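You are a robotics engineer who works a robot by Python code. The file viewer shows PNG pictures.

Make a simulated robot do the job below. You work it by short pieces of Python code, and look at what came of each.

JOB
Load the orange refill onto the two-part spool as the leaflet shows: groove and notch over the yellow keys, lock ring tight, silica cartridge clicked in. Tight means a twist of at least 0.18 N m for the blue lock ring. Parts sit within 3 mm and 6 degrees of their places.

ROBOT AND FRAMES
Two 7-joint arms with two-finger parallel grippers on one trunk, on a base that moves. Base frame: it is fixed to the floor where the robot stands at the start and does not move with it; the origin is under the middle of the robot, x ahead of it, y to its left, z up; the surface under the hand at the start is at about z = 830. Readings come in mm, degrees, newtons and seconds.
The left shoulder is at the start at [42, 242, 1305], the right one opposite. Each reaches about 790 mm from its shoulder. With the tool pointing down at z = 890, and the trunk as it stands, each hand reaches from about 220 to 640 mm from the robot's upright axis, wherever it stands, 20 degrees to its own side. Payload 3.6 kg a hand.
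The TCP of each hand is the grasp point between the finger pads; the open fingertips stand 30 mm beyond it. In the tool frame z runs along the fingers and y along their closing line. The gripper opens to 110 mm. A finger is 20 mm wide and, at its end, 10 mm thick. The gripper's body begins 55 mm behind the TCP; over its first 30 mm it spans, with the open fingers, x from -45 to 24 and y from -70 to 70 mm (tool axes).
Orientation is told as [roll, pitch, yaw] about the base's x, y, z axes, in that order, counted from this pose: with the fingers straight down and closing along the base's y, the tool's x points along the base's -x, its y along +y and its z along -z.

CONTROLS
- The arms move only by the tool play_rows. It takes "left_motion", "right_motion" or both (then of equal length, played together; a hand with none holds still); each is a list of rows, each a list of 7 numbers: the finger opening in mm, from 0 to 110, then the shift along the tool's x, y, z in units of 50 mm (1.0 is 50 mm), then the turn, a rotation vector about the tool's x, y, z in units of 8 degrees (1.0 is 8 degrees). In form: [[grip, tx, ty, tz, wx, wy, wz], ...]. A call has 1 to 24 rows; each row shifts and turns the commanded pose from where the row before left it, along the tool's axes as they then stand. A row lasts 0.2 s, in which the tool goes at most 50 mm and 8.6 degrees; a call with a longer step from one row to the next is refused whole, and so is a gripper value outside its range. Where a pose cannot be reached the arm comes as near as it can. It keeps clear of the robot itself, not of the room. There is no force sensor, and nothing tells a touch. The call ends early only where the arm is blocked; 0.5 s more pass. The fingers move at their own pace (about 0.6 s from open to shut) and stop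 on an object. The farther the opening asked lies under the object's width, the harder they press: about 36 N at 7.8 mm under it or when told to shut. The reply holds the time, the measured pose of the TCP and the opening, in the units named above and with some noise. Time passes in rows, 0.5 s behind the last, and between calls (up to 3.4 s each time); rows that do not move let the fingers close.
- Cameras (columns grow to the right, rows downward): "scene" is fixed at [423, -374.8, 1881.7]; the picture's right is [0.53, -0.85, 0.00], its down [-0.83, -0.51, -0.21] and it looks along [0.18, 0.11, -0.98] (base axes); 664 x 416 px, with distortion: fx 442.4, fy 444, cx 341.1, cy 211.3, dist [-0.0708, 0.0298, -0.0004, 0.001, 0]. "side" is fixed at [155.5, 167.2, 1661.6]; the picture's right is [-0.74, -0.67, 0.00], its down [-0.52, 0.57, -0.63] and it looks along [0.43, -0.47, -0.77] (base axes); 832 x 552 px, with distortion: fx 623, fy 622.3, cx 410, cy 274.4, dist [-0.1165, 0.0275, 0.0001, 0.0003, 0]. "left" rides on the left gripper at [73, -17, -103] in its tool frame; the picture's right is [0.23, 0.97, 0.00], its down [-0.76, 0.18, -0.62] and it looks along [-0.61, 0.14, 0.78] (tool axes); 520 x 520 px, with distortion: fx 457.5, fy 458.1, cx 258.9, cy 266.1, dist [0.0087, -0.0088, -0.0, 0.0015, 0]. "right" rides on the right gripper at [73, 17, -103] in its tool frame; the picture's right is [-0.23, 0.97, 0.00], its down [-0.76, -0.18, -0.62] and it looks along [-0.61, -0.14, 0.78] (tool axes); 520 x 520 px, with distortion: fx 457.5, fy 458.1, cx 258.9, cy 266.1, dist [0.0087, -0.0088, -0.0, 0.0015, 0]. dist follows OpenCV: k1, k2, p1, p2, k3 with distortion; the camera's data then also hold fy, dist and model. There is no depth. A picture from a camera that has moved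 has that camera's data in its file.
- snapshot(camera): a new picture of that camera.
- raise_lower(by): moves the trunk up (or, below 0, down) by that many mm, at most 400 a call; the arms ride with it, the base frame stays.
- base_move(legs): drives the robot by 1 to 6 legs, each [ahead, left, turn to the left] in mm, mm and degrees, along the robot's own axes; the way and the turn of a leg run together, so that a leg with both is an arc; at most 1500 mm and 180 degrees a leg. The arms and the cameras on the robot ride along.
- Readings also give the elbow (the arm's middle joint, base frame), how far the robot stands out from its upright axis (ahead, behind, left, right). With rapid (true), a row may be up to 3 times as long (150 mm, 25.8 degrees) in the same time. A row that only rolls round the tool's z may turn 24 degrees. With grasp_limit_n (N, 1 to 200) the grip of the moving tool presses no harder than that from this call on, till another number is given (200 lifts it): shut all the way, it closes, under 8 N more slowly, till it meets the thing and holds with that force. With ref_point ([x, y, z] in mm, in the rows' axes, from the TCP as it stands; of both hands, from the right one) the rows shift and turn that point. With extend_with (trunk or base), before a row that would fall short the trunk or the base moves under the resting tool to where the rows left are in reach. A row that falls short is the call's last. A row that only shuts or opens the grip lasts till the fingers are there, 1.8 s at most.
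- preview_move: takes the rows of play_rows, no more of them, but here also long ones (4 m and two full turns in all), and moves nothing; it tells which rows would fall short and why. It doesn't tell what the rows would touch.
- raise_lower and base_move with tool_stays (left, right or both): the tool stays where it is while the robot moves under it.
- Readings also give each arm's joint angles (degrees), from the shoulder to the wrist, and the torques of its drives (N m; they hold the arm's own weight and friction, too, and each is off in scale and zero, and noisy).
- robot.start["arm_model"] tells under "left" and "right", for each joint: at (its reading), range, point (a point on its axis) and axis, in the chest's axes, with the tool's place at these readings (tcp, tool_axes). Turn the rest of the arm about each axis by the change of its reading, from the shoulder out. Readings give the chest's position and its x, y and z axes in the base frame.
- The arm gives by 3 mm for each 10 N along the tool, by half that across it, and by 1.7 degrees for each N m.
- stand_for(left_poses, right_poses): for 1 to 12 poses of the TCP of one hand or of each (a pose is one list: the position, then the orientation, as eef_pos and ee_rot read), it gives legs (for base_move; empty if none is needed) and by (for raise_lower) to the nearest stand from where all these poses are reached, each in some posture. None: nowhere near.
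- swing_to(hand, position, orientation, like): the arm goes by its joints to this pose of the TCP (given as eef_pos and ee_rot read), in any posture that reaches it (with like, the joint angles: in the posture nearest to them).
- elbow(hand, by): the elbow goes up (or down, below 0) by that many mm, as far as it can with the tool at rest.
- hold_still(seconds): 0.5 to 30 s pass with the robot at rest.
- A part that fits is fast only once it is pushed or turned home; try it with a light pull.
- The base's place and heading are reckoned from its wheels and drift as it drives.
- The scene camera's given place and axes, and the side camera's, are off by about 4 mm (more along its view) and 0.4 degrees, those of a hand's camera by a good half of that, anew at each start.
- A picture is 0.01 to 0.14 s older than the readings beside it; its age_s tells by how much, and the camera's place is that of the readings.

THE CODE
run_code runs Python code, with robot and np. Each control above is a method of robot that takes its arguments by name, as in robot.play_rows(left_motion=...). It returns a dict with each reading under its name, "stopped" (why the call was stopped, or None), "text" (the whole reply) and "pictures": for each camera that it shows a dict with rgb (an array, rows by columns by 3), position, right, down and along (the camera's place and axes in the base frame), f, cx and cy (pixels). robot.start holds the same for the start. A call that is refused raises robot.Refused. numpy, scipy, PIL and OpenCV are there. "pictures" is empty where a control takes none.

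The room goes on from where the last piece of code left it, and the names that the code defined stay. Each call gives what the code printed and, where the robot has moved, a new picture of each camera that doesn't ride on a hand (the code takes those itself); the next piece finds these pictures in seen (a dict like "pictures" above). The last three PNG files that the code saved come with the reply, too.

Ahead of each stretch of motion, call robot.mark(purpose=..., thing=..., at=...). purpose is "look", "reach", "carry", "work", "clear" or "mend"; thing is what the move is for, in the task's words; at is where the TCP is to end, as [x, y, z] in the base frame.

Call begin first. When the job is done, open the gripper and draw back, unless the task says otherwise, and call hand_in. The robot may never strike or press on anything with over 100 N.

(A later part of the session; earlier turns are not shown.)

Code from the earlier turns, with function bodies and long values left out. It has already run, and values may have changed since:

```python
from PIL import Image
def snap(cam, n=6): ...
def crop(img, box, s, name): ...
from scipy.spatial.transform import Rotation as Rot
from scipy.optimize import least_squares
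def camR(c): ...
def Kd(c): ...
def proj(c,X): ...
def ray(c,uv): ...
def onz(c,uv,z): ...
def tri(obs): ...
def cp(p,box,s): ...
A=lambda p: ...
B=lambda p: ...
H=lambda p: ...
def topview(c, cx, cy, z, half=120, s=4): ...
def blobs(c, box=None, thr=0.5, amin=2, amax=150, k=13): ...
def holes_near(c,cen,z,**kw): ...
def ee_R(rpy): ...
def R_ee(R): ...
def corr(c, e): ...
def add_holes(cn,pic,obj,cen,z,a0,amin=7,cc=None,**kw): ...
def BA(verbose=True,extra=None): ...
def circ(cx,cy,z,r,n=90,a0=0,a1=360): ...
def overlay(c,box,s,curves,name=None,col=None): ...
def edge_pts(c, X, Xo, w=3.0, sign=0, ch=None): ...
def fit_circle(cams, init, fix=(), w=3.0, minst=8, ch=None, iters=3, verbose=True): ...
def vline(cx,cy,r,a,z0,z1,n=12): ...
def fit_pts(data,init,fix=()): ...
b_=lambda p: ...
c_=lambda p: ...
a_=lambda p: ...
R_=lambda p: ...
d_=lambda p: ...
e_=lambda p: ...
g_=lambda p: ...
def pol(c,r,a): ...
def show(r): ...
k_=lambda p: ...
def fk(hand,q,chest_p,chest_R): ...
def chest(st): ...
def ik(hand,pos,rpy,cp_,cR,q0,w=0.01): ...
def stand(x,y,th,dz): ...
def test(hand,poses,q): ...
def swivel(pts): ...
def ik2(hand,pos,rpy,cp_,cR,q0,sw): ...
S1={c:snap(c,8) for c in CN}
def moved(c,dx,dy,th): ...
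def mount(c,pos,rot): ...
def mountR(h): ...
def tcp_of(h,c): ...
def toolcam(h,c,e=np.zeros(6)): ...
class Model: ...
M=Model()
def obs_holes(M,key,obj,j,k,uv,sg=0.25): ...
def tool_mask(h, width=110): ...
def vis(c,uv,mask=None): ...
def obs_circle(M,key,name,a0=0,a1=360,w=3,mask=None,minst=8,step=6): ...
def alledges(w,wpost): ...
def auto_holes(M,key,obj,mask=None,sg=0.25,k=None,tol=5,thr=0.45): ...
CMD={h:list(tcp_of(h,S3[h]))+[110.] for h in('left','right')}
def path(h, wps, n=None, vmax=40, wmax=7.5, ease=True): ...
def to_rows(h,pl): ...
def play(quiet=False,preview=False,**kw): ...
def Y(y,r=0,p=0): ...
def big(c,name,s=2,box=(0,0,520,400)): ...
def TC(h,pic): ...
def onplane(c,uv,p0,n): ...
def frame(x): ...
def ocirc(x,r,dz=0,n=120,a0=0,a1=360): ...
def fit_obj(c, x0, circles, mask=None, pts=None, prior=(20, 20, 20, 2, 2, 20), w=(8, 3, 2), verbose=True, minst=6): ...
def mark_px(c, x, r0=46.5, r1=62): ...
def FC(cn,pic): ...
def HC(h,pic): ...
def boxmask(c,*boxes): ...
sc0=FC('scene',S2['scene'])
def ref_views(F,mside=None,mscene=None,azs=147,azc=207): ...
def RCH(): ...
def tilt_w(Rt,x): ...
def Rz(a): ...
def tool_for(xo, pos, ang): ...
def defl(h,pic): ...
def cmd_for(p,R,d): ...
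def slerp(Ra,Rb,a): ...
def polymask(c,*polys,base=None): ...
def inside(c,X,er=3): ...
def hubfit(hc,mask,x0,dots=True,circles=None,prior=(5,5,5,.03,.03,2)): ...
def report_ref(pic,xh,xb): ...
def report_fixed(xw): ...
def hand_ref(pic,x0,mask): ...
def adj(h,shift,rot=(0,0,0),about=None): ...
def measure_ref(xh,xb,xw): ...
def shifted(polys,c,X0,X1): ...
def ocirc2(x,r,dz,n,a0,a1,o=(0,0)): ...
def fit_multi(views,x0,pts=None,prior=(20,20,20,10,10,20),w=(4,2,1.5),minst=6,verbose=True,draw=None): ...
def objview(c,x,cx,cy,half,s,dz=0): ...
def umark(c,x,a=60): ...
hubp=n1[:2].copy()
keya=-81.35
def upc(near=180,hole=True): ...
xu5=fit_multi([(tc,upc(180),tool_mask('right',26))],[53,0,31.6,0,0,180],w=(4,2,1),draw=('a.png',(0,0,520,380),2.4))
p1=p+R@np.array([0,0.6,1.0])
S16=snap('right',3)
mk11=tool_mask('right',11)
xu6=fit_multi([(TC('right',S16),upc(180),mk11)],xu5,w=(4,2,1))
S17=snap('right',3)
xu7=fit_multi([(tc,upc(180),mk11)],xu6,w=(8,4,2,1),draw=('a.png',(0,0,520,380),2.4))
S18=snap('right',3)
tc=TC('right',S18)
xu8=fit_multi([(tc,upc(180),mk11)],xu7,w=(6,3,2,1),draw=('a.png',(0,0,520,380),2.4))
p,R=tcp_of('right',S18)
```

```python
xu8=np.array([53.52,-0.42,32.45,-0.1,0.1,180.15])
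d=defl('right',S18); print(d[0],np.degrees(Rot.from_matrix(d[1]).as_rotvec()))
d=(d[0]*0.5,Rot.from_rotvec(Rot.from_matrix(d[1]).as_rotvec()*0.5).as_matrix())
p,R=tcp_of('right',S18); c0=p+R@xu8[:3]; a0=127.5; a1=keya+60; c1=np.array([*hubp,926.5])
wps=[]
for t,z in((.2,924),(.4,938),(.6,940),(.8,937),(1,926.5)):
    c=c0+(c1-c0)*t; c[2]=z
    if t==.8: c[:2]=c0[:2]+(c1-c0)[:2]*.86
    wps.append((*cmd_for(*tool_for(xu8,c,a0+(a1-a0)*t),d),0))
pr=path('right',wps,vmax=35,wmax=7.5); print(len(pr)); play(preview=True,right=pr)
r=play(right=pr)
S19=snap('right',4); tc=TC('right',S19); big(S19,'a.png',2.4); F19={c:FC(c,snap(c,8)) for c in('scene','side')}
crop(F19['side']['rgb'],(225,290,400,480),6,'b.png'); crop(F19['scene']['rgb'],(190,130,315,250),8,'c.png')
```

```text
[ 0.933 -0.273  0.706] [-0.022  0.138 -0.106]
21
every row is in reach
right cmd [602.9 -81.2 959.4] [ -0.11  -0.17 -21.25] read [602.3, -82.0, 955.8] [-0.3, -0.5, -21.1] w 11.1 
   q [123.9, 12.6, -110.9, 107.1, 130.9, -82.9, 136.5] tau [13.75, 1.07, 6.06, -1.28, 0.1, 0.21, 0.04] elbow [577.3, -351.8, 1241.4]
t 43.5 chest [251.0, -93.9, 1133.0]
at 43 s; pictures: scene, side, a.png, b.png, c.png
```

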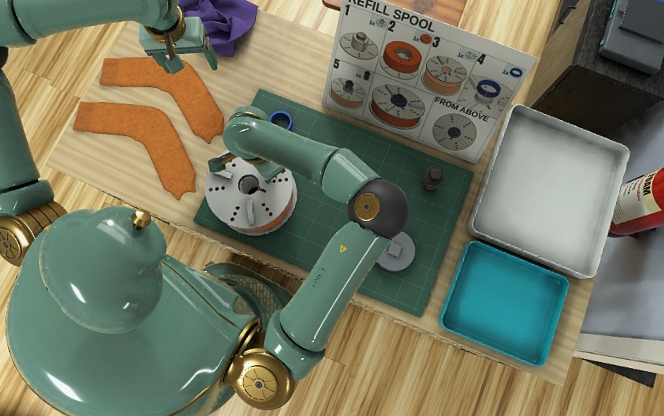

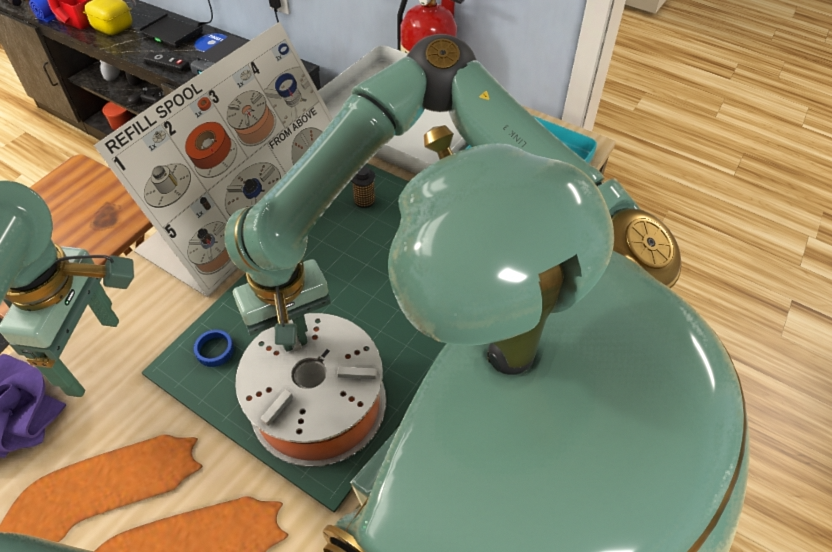

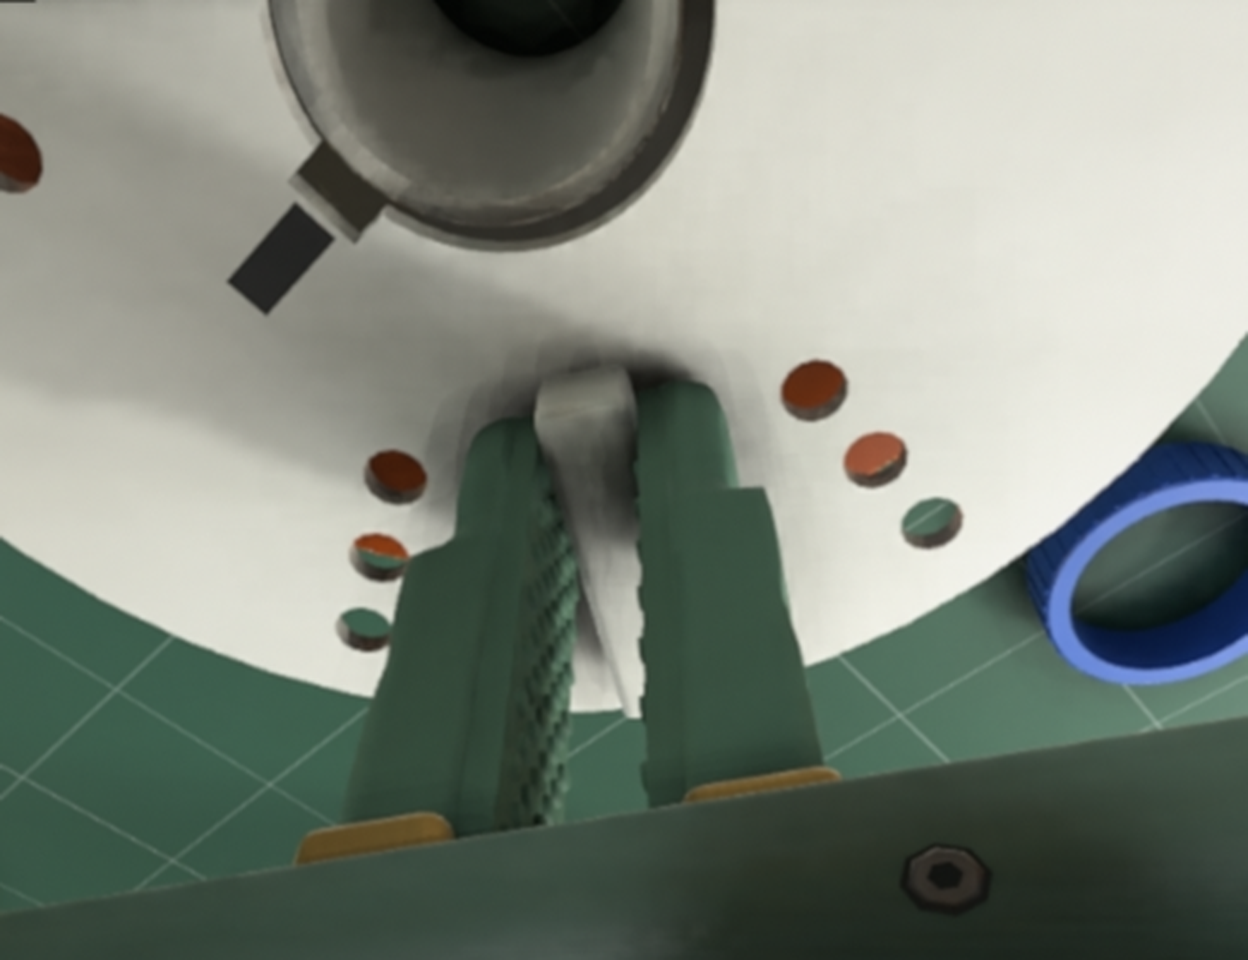

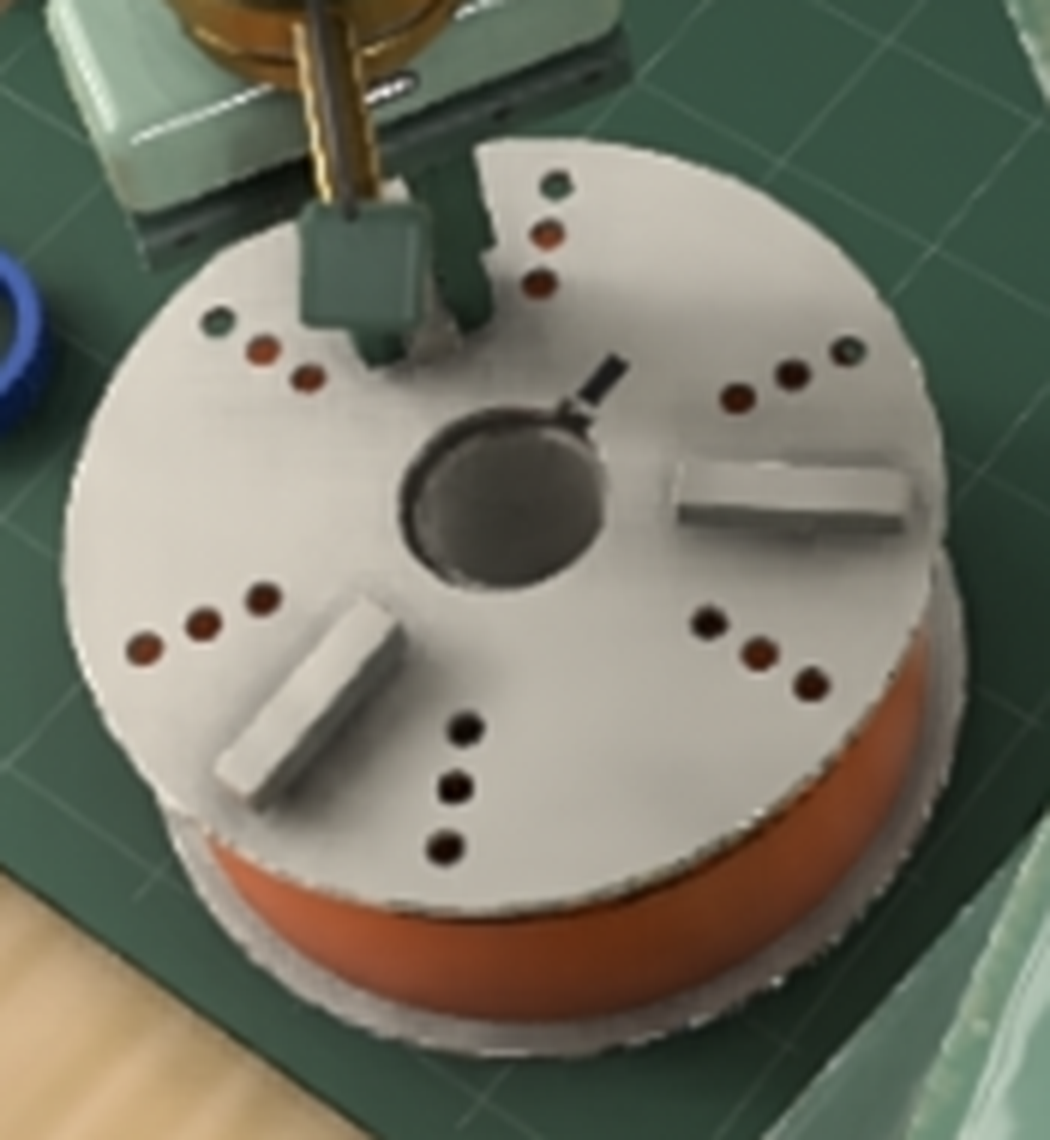

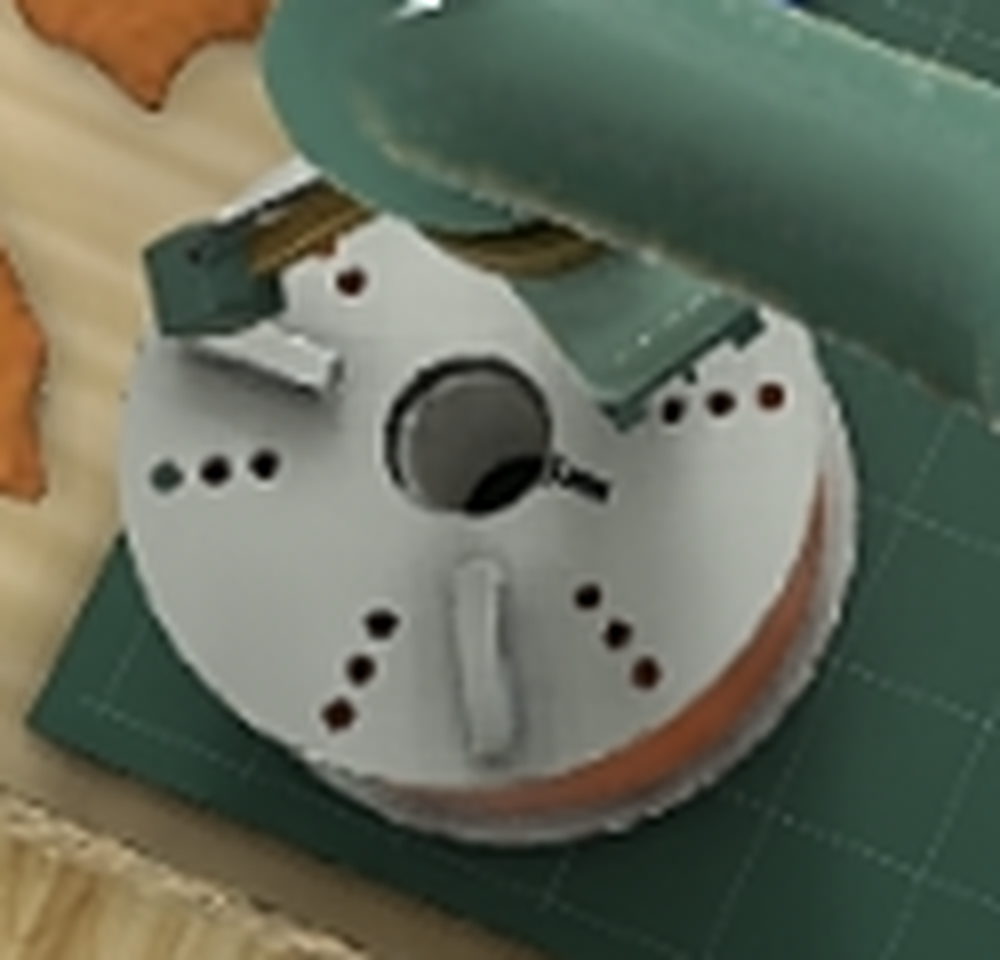

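```python
def up_world(F,x0,tol=3,verbose=True):
    # x0 spin = direction of a hole row; z up
    pts=[]
    for cn,c in F.items():
        b=blobs(c,thr=.35,amin=5,amax=60,k=13); p,R=frame(x0)
        for r_ in(58,72,86):
            for k in range(6):
                Xo=np.array([*pol([0,0],r_,60*k),0]); u=proj(c,R@Xo+p)[0]; d=np.hypot(*(b[:,:2]-u).T); i=d.argmin()
                if d[i]<tol: pts.append((c,Xo,b[i,:2]))
    def f(y):
        p,R=frame(y); return np.concatenate([(proj(c,R@Xo+p)[0]-uv) for c,Xo,uv in pts])
    s=least_squares(f,x0,loss='cauchy',f_scale=.15)
    if verbose: print('upper flange',s.x.round(2),len(pts),'mad',np.median(np.abs(s.fun)).round(3),'notch',round(s.x[5]-90,2))
    return s.x
xw_rest=up_world({'scene':sc0,'side':FC('side',S1['side'])},np.r_[M.v['up'][:3],0,0,39])
xw=up_world(F19,np.r_[hubp,924,0,0,8.7]); print('offset',xw[:2]-hubp)
xu9=fit_multi([(tc,upc(180),mk11)],xu8,w=(2,1))
Image.fromarray(np.clip((objview(tc,xu9,12,0,28,20,dz=7.5)/255.)**.7*255,0,255).astype(np.uint8)).save('b.png')
ins=inside(tc,ocirc(xu9,23.9,4),1)
xn=fit_multi([(tc,[(19.6,0,None,-100,100),(22.9,0,(-1,-1,-1),-90,0)],ins)],np.r_[xu9[:2]+[0,-1],xu9[2]+8,0,0,180],prior=(5,5,5,.02,.02,.02),w=(3,2,1),minst=2,draw=('a.png',(90,0,320,130),6))
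print(xn[:3]-xu9[:3])
```

```text
upper flange [ 609.95 -417.35  861.69    0.03    0.04   38.96] 20 mad 0.048 notch -51.04
upper flange [553.14 -60.2  923.65  -0.45  -0.45   9.57] 31 mad 0.048 notch -80.43
offset [0.768 2.071]
fit [ 53.44  -0.33  32.44  -0.06   0.38 179.88] mad 0.116 [90, 57, 10, 7, 4, 11, 11, 11] sd [0.06 0.06 0.16 0.04 0.1  0.06]
fit [ 54.14  -2.18  37.09  -0.    -0.   180.  ] mad 0.124 [49, 25] sd [0.16 0.1  0.51 0.02 0.02 0.02]
[ 0.704 -1.846  4.649]
at 43 s; pictures: b.png, a.png
```

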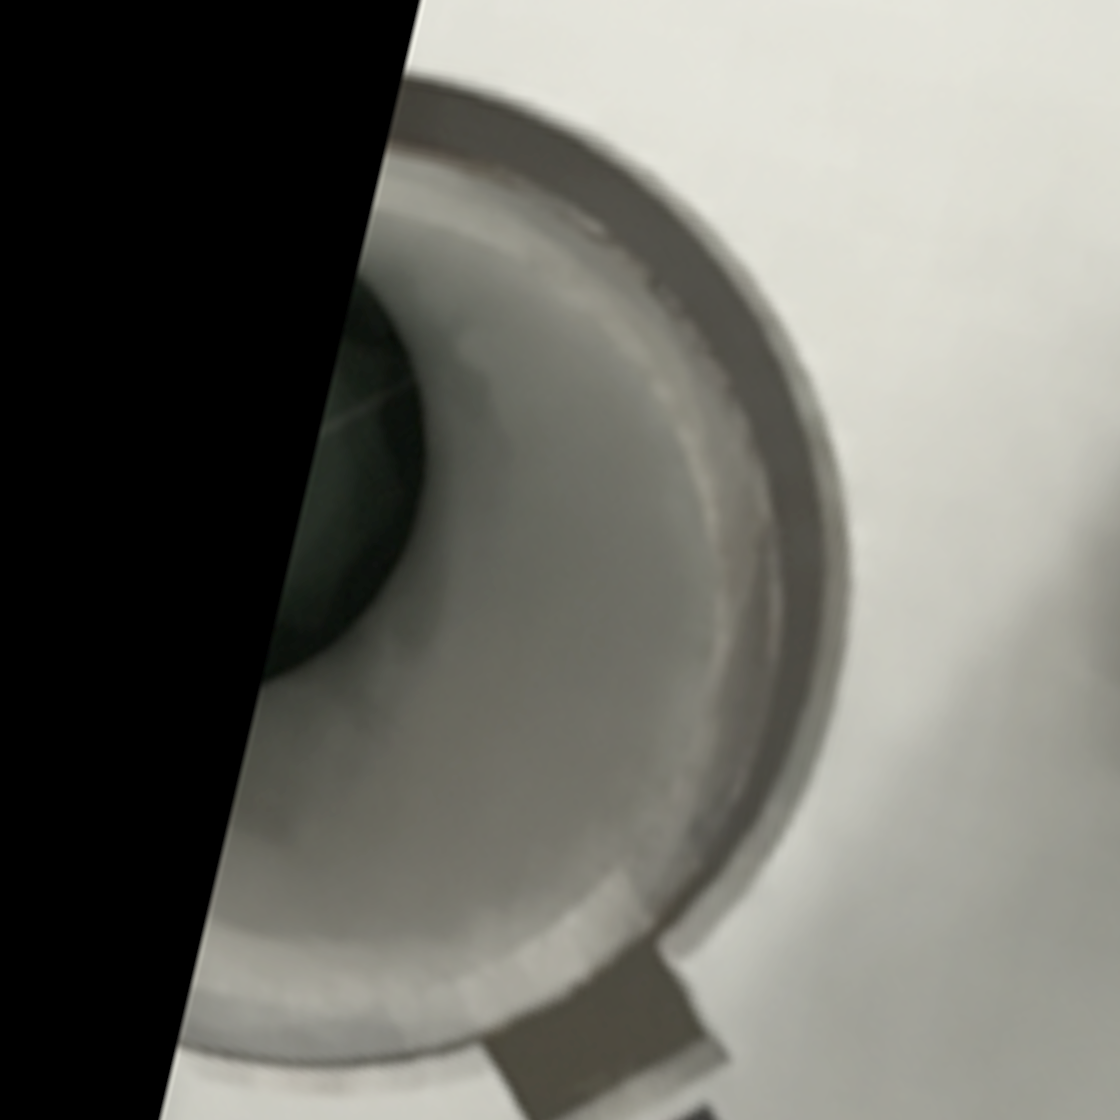

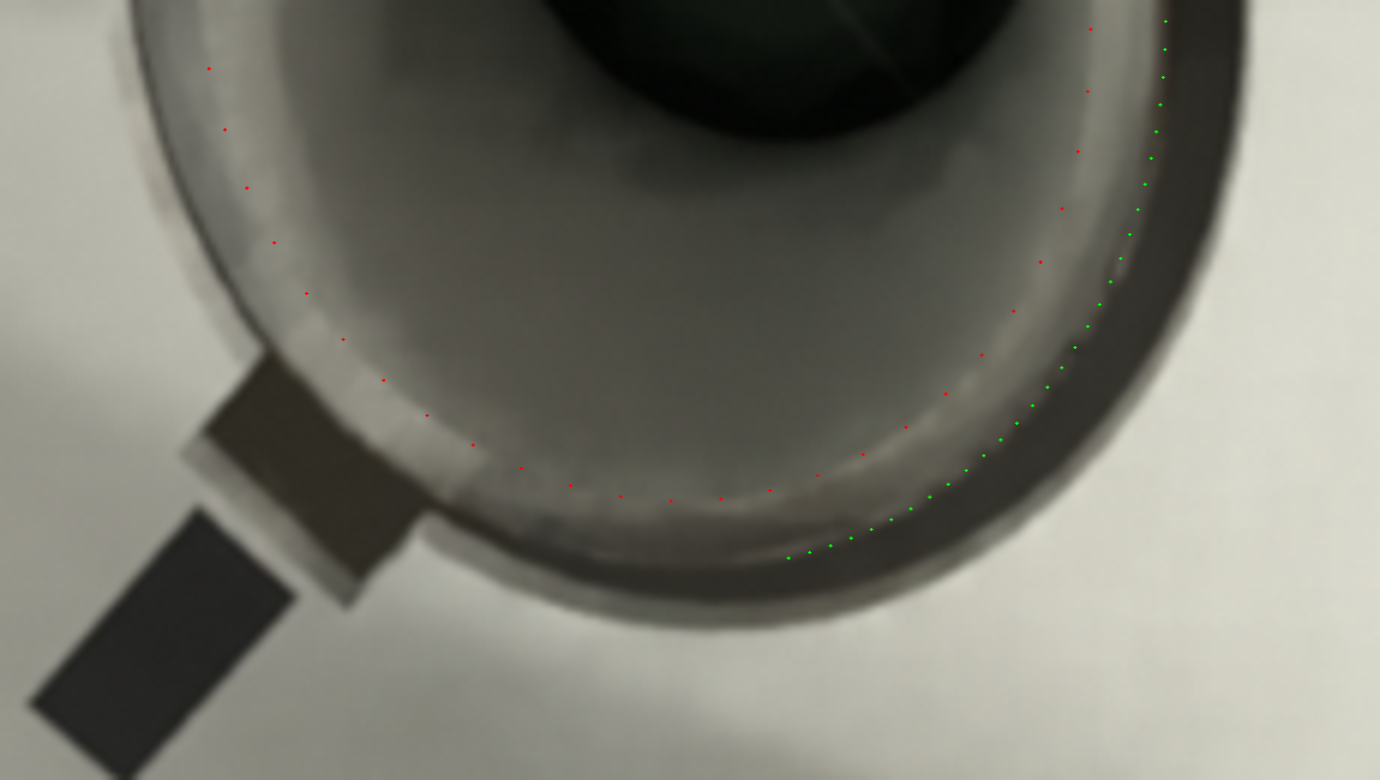

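```python
pt,Rt=adj('right',np.array([-0.85,-2.05,-1.0]),(0.45,0.45,-0.8),xw[:3])
r=play(right=[(pt,Rt,0)])
def meas_up(x0):
    F={c:FC(c,snap(c,8)) for c in('scene','side')}; x=up_world(F,x0); print('offset',(x[:2]-hubp).round(2)); S=snap('right',3); big(S,'a.png',2.4); return x,F,S
xw,F20,S20=meas_up(np.r_[hubp,922.6,0,0,8.7])
```

```text
right cmd [602.  -84.2 957.8] [  0.14   0.42 -22.05] read [602.7, -83.7, 954.7] [-0.1, 0.3, -21.9] w 11.1 
   q [123.7, 13.2, -111.0, 107.1, 131.3, -82.6, 136.5] tau [13.57, 0.82, 6.43, -2.57, 0.25, 0.11, -0.03] elbow [580.4, -358.3, 1235.9]
t 44.1 chest [251.0, -93.8, 1133.0]
upper flange [553.03 -61.57 923.63  -0.13   0.12   8.05] 31 mad 0.034 notch -81.95
offset [0.66 0.7 ]
at 44 s; pictures: scene, side, a.png
```

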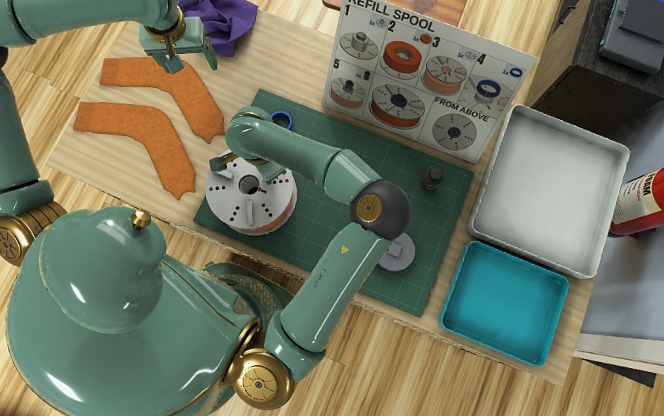

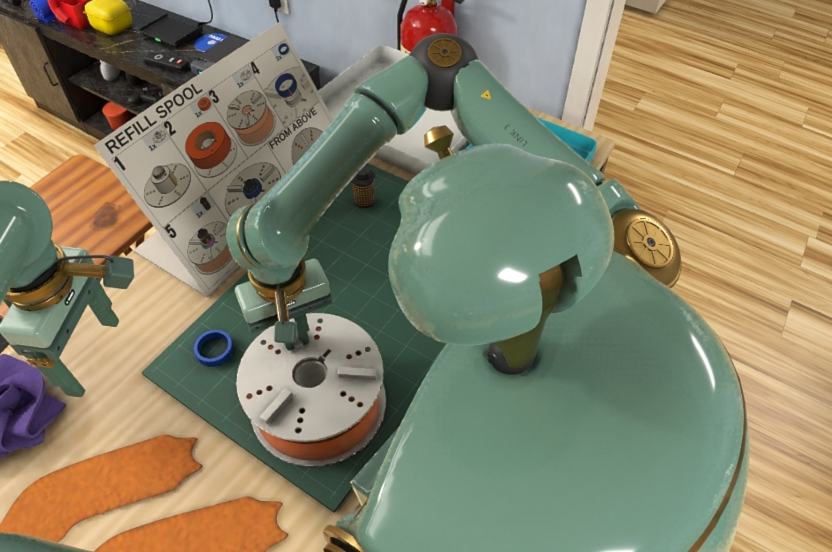

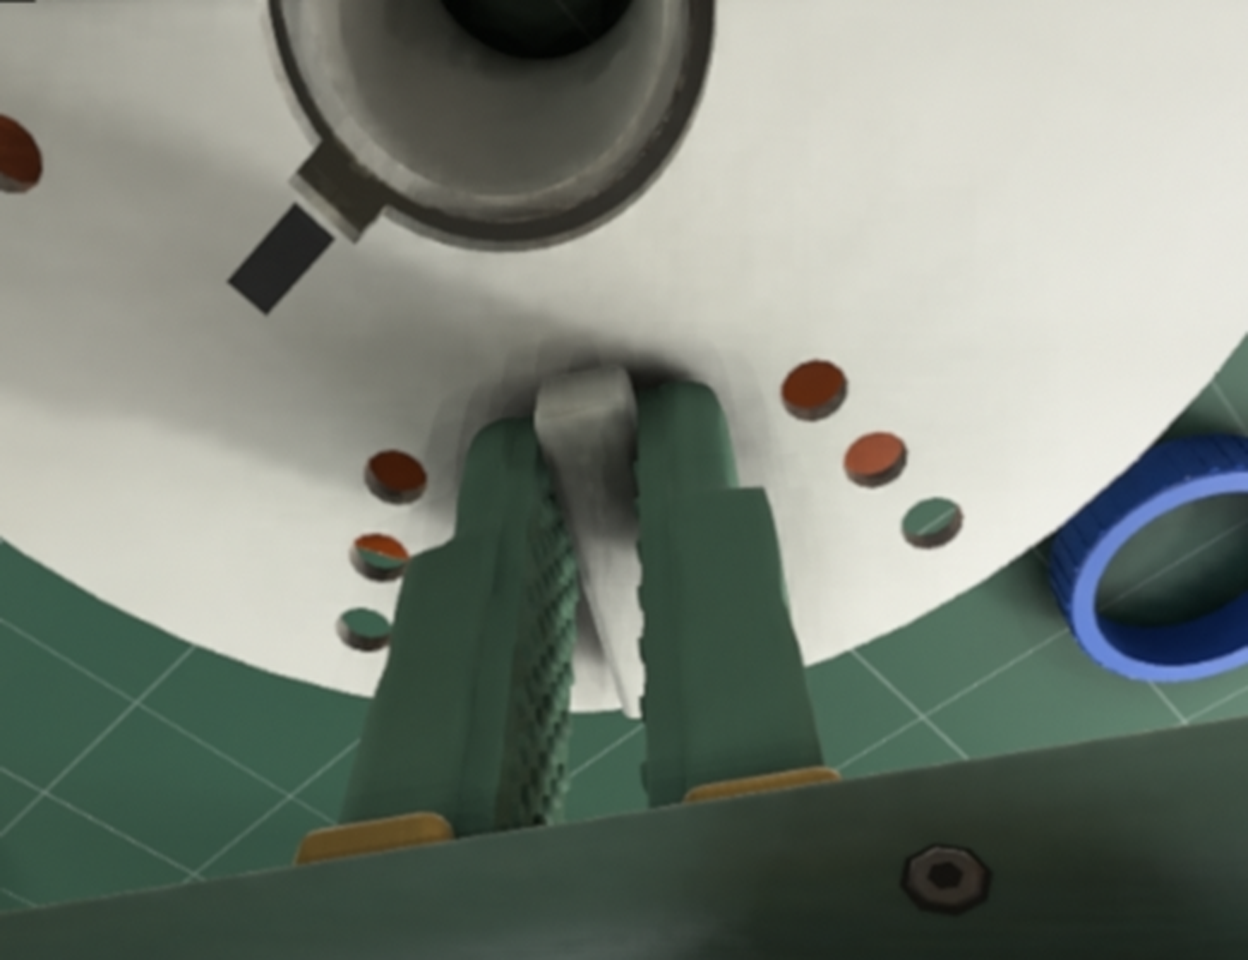

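```python
pt,Rt=adj('right',np.array([-0.6,-0.65,-1.0]),(0.05,-0.05,0.3),xw[:3])
r=play(right=[(pt,Rt,0),(pt-[0,0,2.5],Rt,0),(pt-[0,0,5],Rt,0)])
xw,F21,S21=meas_up(np.r_[hubp,917.6,0,0,8.5])
x=fit_multi([(TC('right',S21),upc(180,False),mk11)],xu9,w=(2,1))
```

```text
right cmd [601.5 -84.7 951.9] [  0.21   0.39 -21.75] read [602.7, -83.6, 949.6] [0.1, -0.1, -21.4] w 11.1 
   q [123.1, 13.4, -111.3, 107.9, 129.5, -81.8, 136.6] tau [14.13, 1.35, 6.88, -1.55, 0.07, 0.19, -0.01] elbow [578.2, -358.6, 1235.9]
t 44.9 chest [251.0, -93.8, 1133.0]
upper flange [552.66 -62.66 917.58  -0.05  -0.26   8.53] 30 mad 0.049 notch -81.47
offset [ 0.28 -0.38]
fit [ 53.52  -0.26  32.49   0.01   0.29 179.96] mad 0.133 [91, 10, 7, 4, 11, 11, 11] sd [0.1  0.12 0.17 0.08 0.11 0.09]
at 45 s; pictures: scene, side, a.png
```

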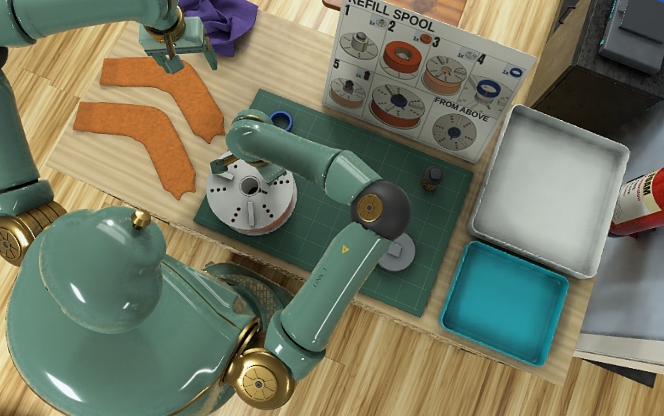

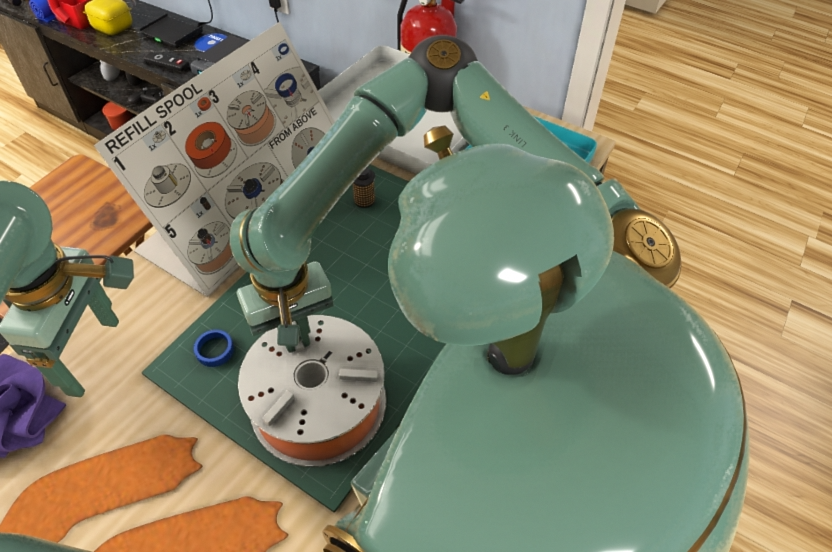

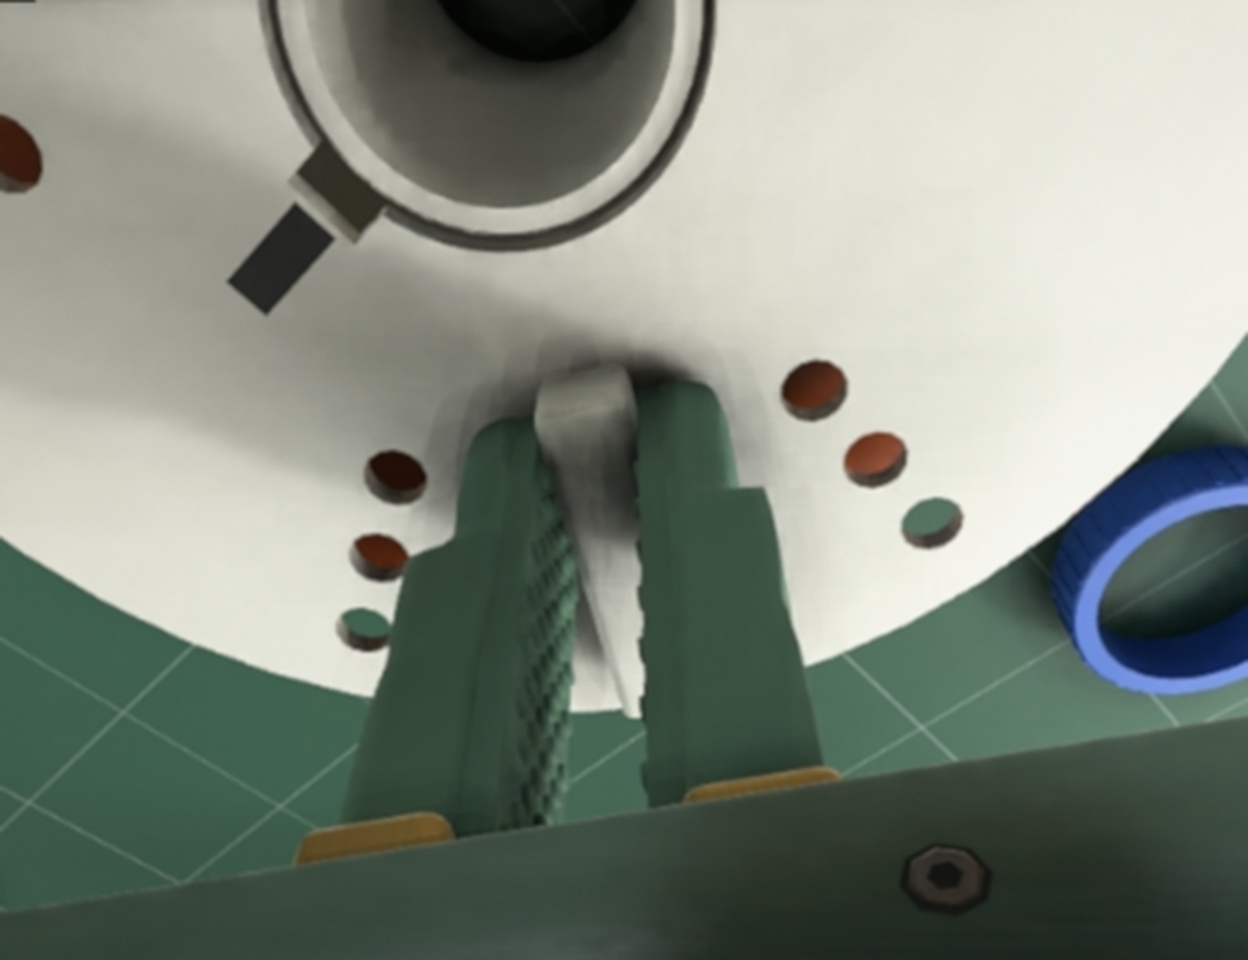

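```python
pt,Rt=adj('right',np.array([-0.2,0.2,-13.0]),(0,0.1,0),xw[:3])
r=play(right=path('right',[(pt,Rt,0)],vmax=4.5))
xw,F22,S22=meas_up(np.r_[hubp,904.6,0,0,8.5])
x=fit_multi([(TC('right',S22),upc(180,False),mk11)],xu9,w=(2,1))
y=xu9.copy(); y[5]+=60; tc=TC('right',S22)
Image.fromarray(np.clip((objview(tc,y,28,0,12,35,dz=2)/255.)**.6*255,0,255).astype(np.uint8)).save('b.png')
```

```text
right cmd [601.4 -84.5 938.8] [  0.17   0.48 -21.75] read [601.9, -84.6, 936.2] [0.1, 0.5, -21.5] w 11.1 
   q [121.4, 13.2, -112.1, 107.8, 127.6, -80.5, 136.6] tau [14.62, 1.14, 6.31, -1.43, 0.23, 0.21, 0.03] elbow [586.2, -354.7, 1227.5]
t 46.2 chest [251.2, -93.9, 1132.9]
upper flange [551.43 -62.45 904.08   0.29   0.39   8.5 ] 31 mad 0.045 notch -81.5
offset [-0.95 -0.17]
fit [ 53.45  -0.25  32.54   0.03   0.31 179.97] mad 0.133 [90, 10, 7, 4, 11, 11, 11] sd [0.1  0.12 0.17 0.09 0.11 0.1 ]
at 46 s; pictures: scene, side, a.png, b.png
```

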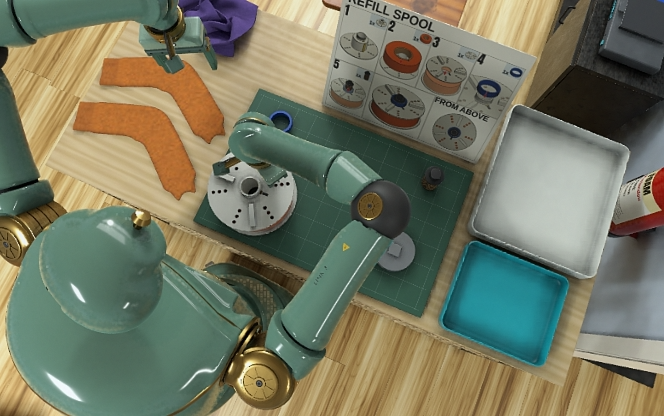

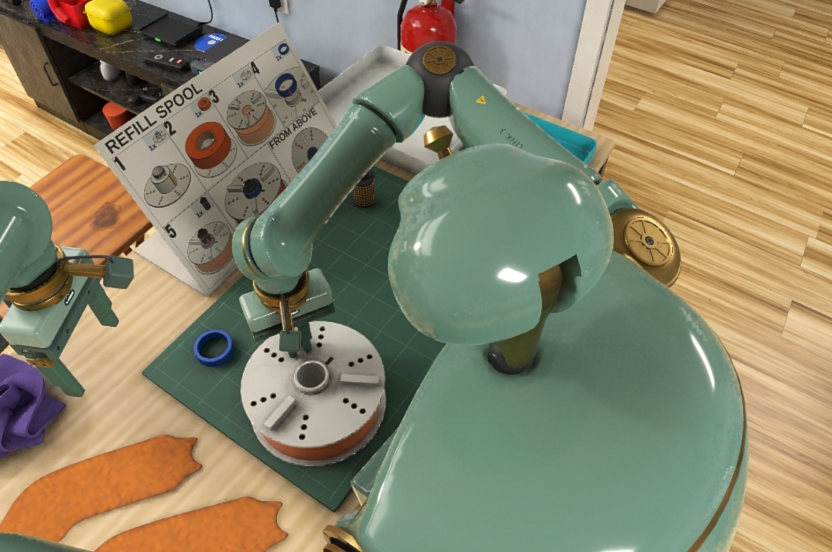

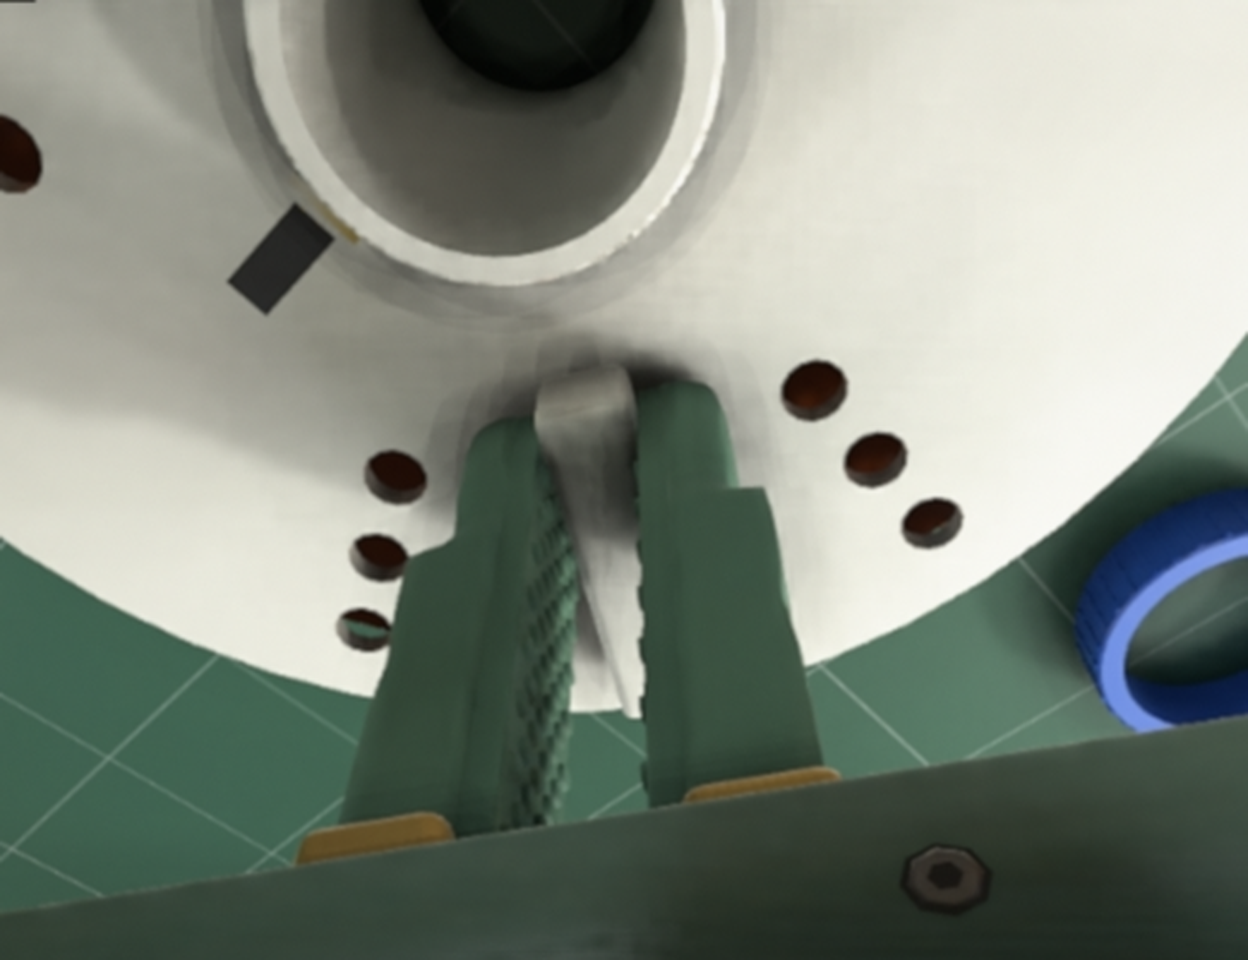

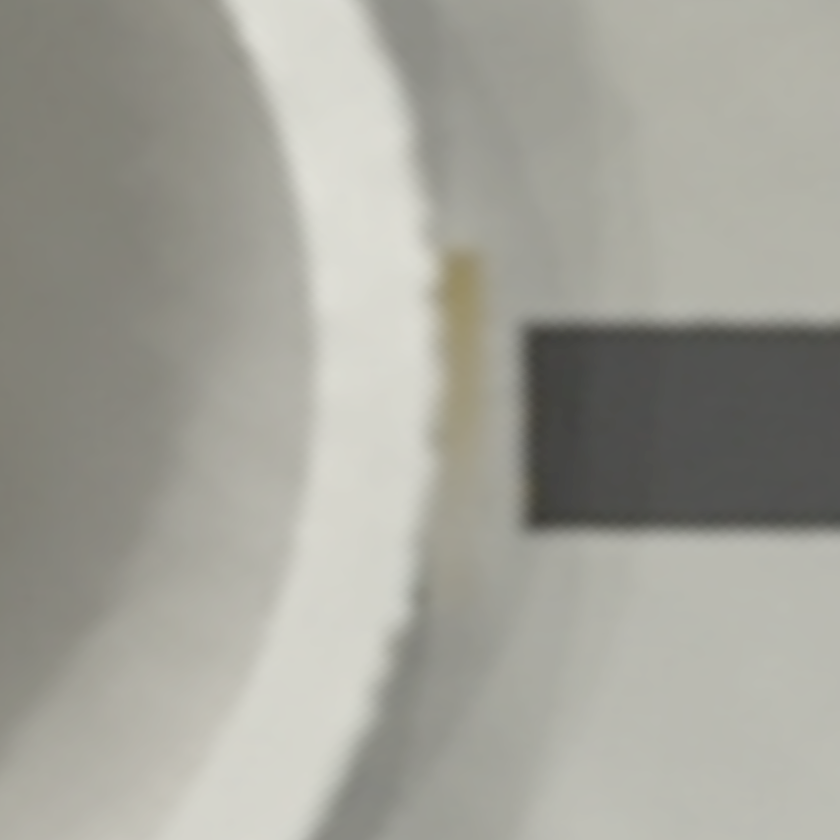

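```python
pt,Rt=adj('right',np.array([0.9,0.15,0]),(-0.25,-0.35,0.2),xw[:3])
r=play(right=[(pt,Rt,0),(pt-[0,0,2],Rt,0),(pt-[0,0,4],Rt,0),(pt-[0,0,5.3],Rt,0)])
xw,F23,S23=meas_up(np.r_[hubp,899.6,0,0,8.5])
x=fit_multi([(TC('right',S23),upc(180,False),mk11)],xu9,w=(2,1))
```

```text
right cmd [602.1 -84.  933.9] [  0.07   0.06 -21.55] read [601.5, -84.1, 931.9] [-0.2, 0.0, -21.4] w 11.1 
   q [121.2, 12.9, -112.5, 107.7, 127.0, -80.4, 136.7] tau [13.28, 1.56, 6.18, -1.68, -0.11, 0.12, 0.02] elbow [584.2, -355.8, 1225.3]
t 47.3 chest [250.9, -93.9, 1133.0]
upper flange [552.38 -63.29 900.08  -0.16  -0.04   8.6 ] 31 mad 0.04 notch -81.4
offset [ 0.01 -1.02]
fit [ 53.5   -0.3   32.53  -0.01   0.29 179.94] mad 0.129 [90, 10, 7, 4, 11, 11, 11] sd [0.09 0.12 0.17 0.09 0.11 0.1 ]
at 47 s; pictures: scene, side, a.png
```

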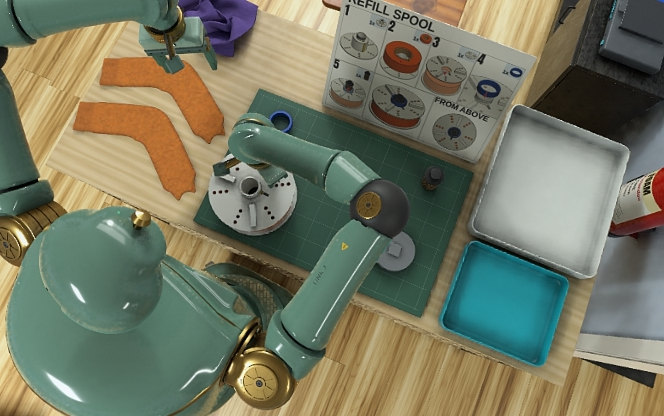

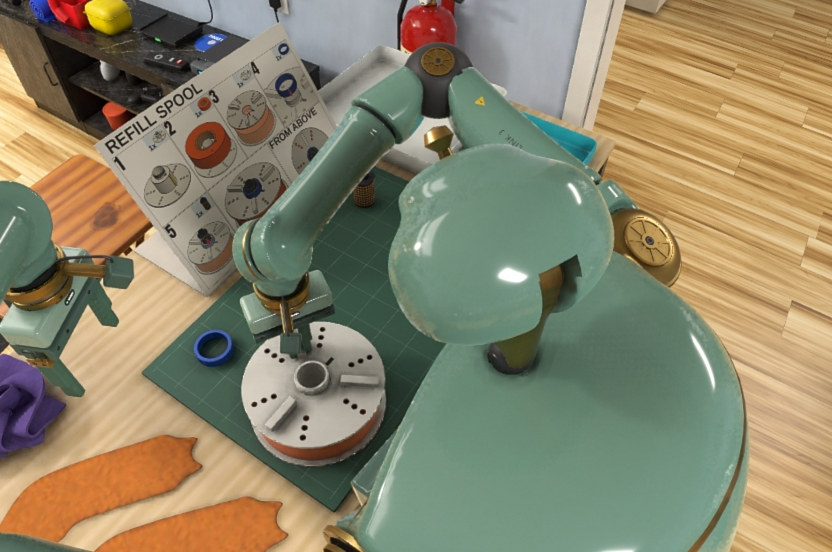

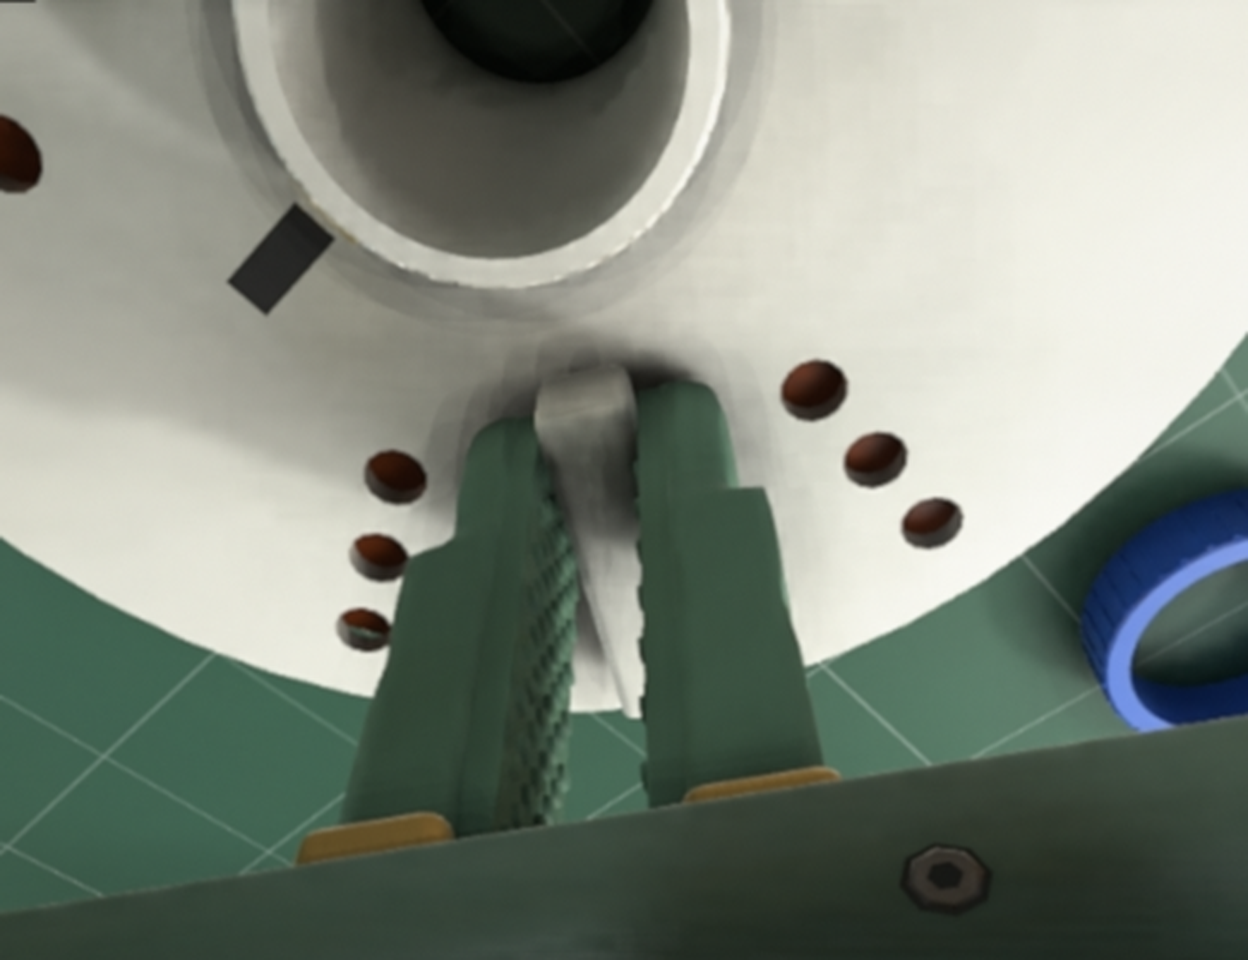

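```python
pt,Rt=adj('right',np.array([0,0.5,-1.8]))
r=play(right=[(pt,Rt,0),(pt,Rt,0),(pt,Rt,30),(pt,Rt,30)])
xw,F24,S24=meas_up(np.r_[hubp,899.6,0,0,8.5])
crop(F24['scene']['rgb'],(225,165,285,215),16,'b.png')
```

```text
right cmd [602.1 -83.5 932.1] [  0.07   0.06 -21.55] read [601.9, -83.4, 931.6] [0.1, 0.0, -21.2] w 30.0 
   q [121.0, 12.8, -112.4, 107.6, 126.8, -80.3, 136.6] tau [12.02, 1.1, 4.9, -0.55, 0.31, 0.14, 0.04] elbow [585.3, -352.9, 1227.1]
t 48.4 chest [250.7, -93.8, 1133.0]
upper flange [552.39 -62.2  899.68  -0.12   0.1    8.74] 29 mad 0.041 notch -81.26
offset [0.02 0.08]
at 48 s; pictures: scene, side, a.png, b.png
```

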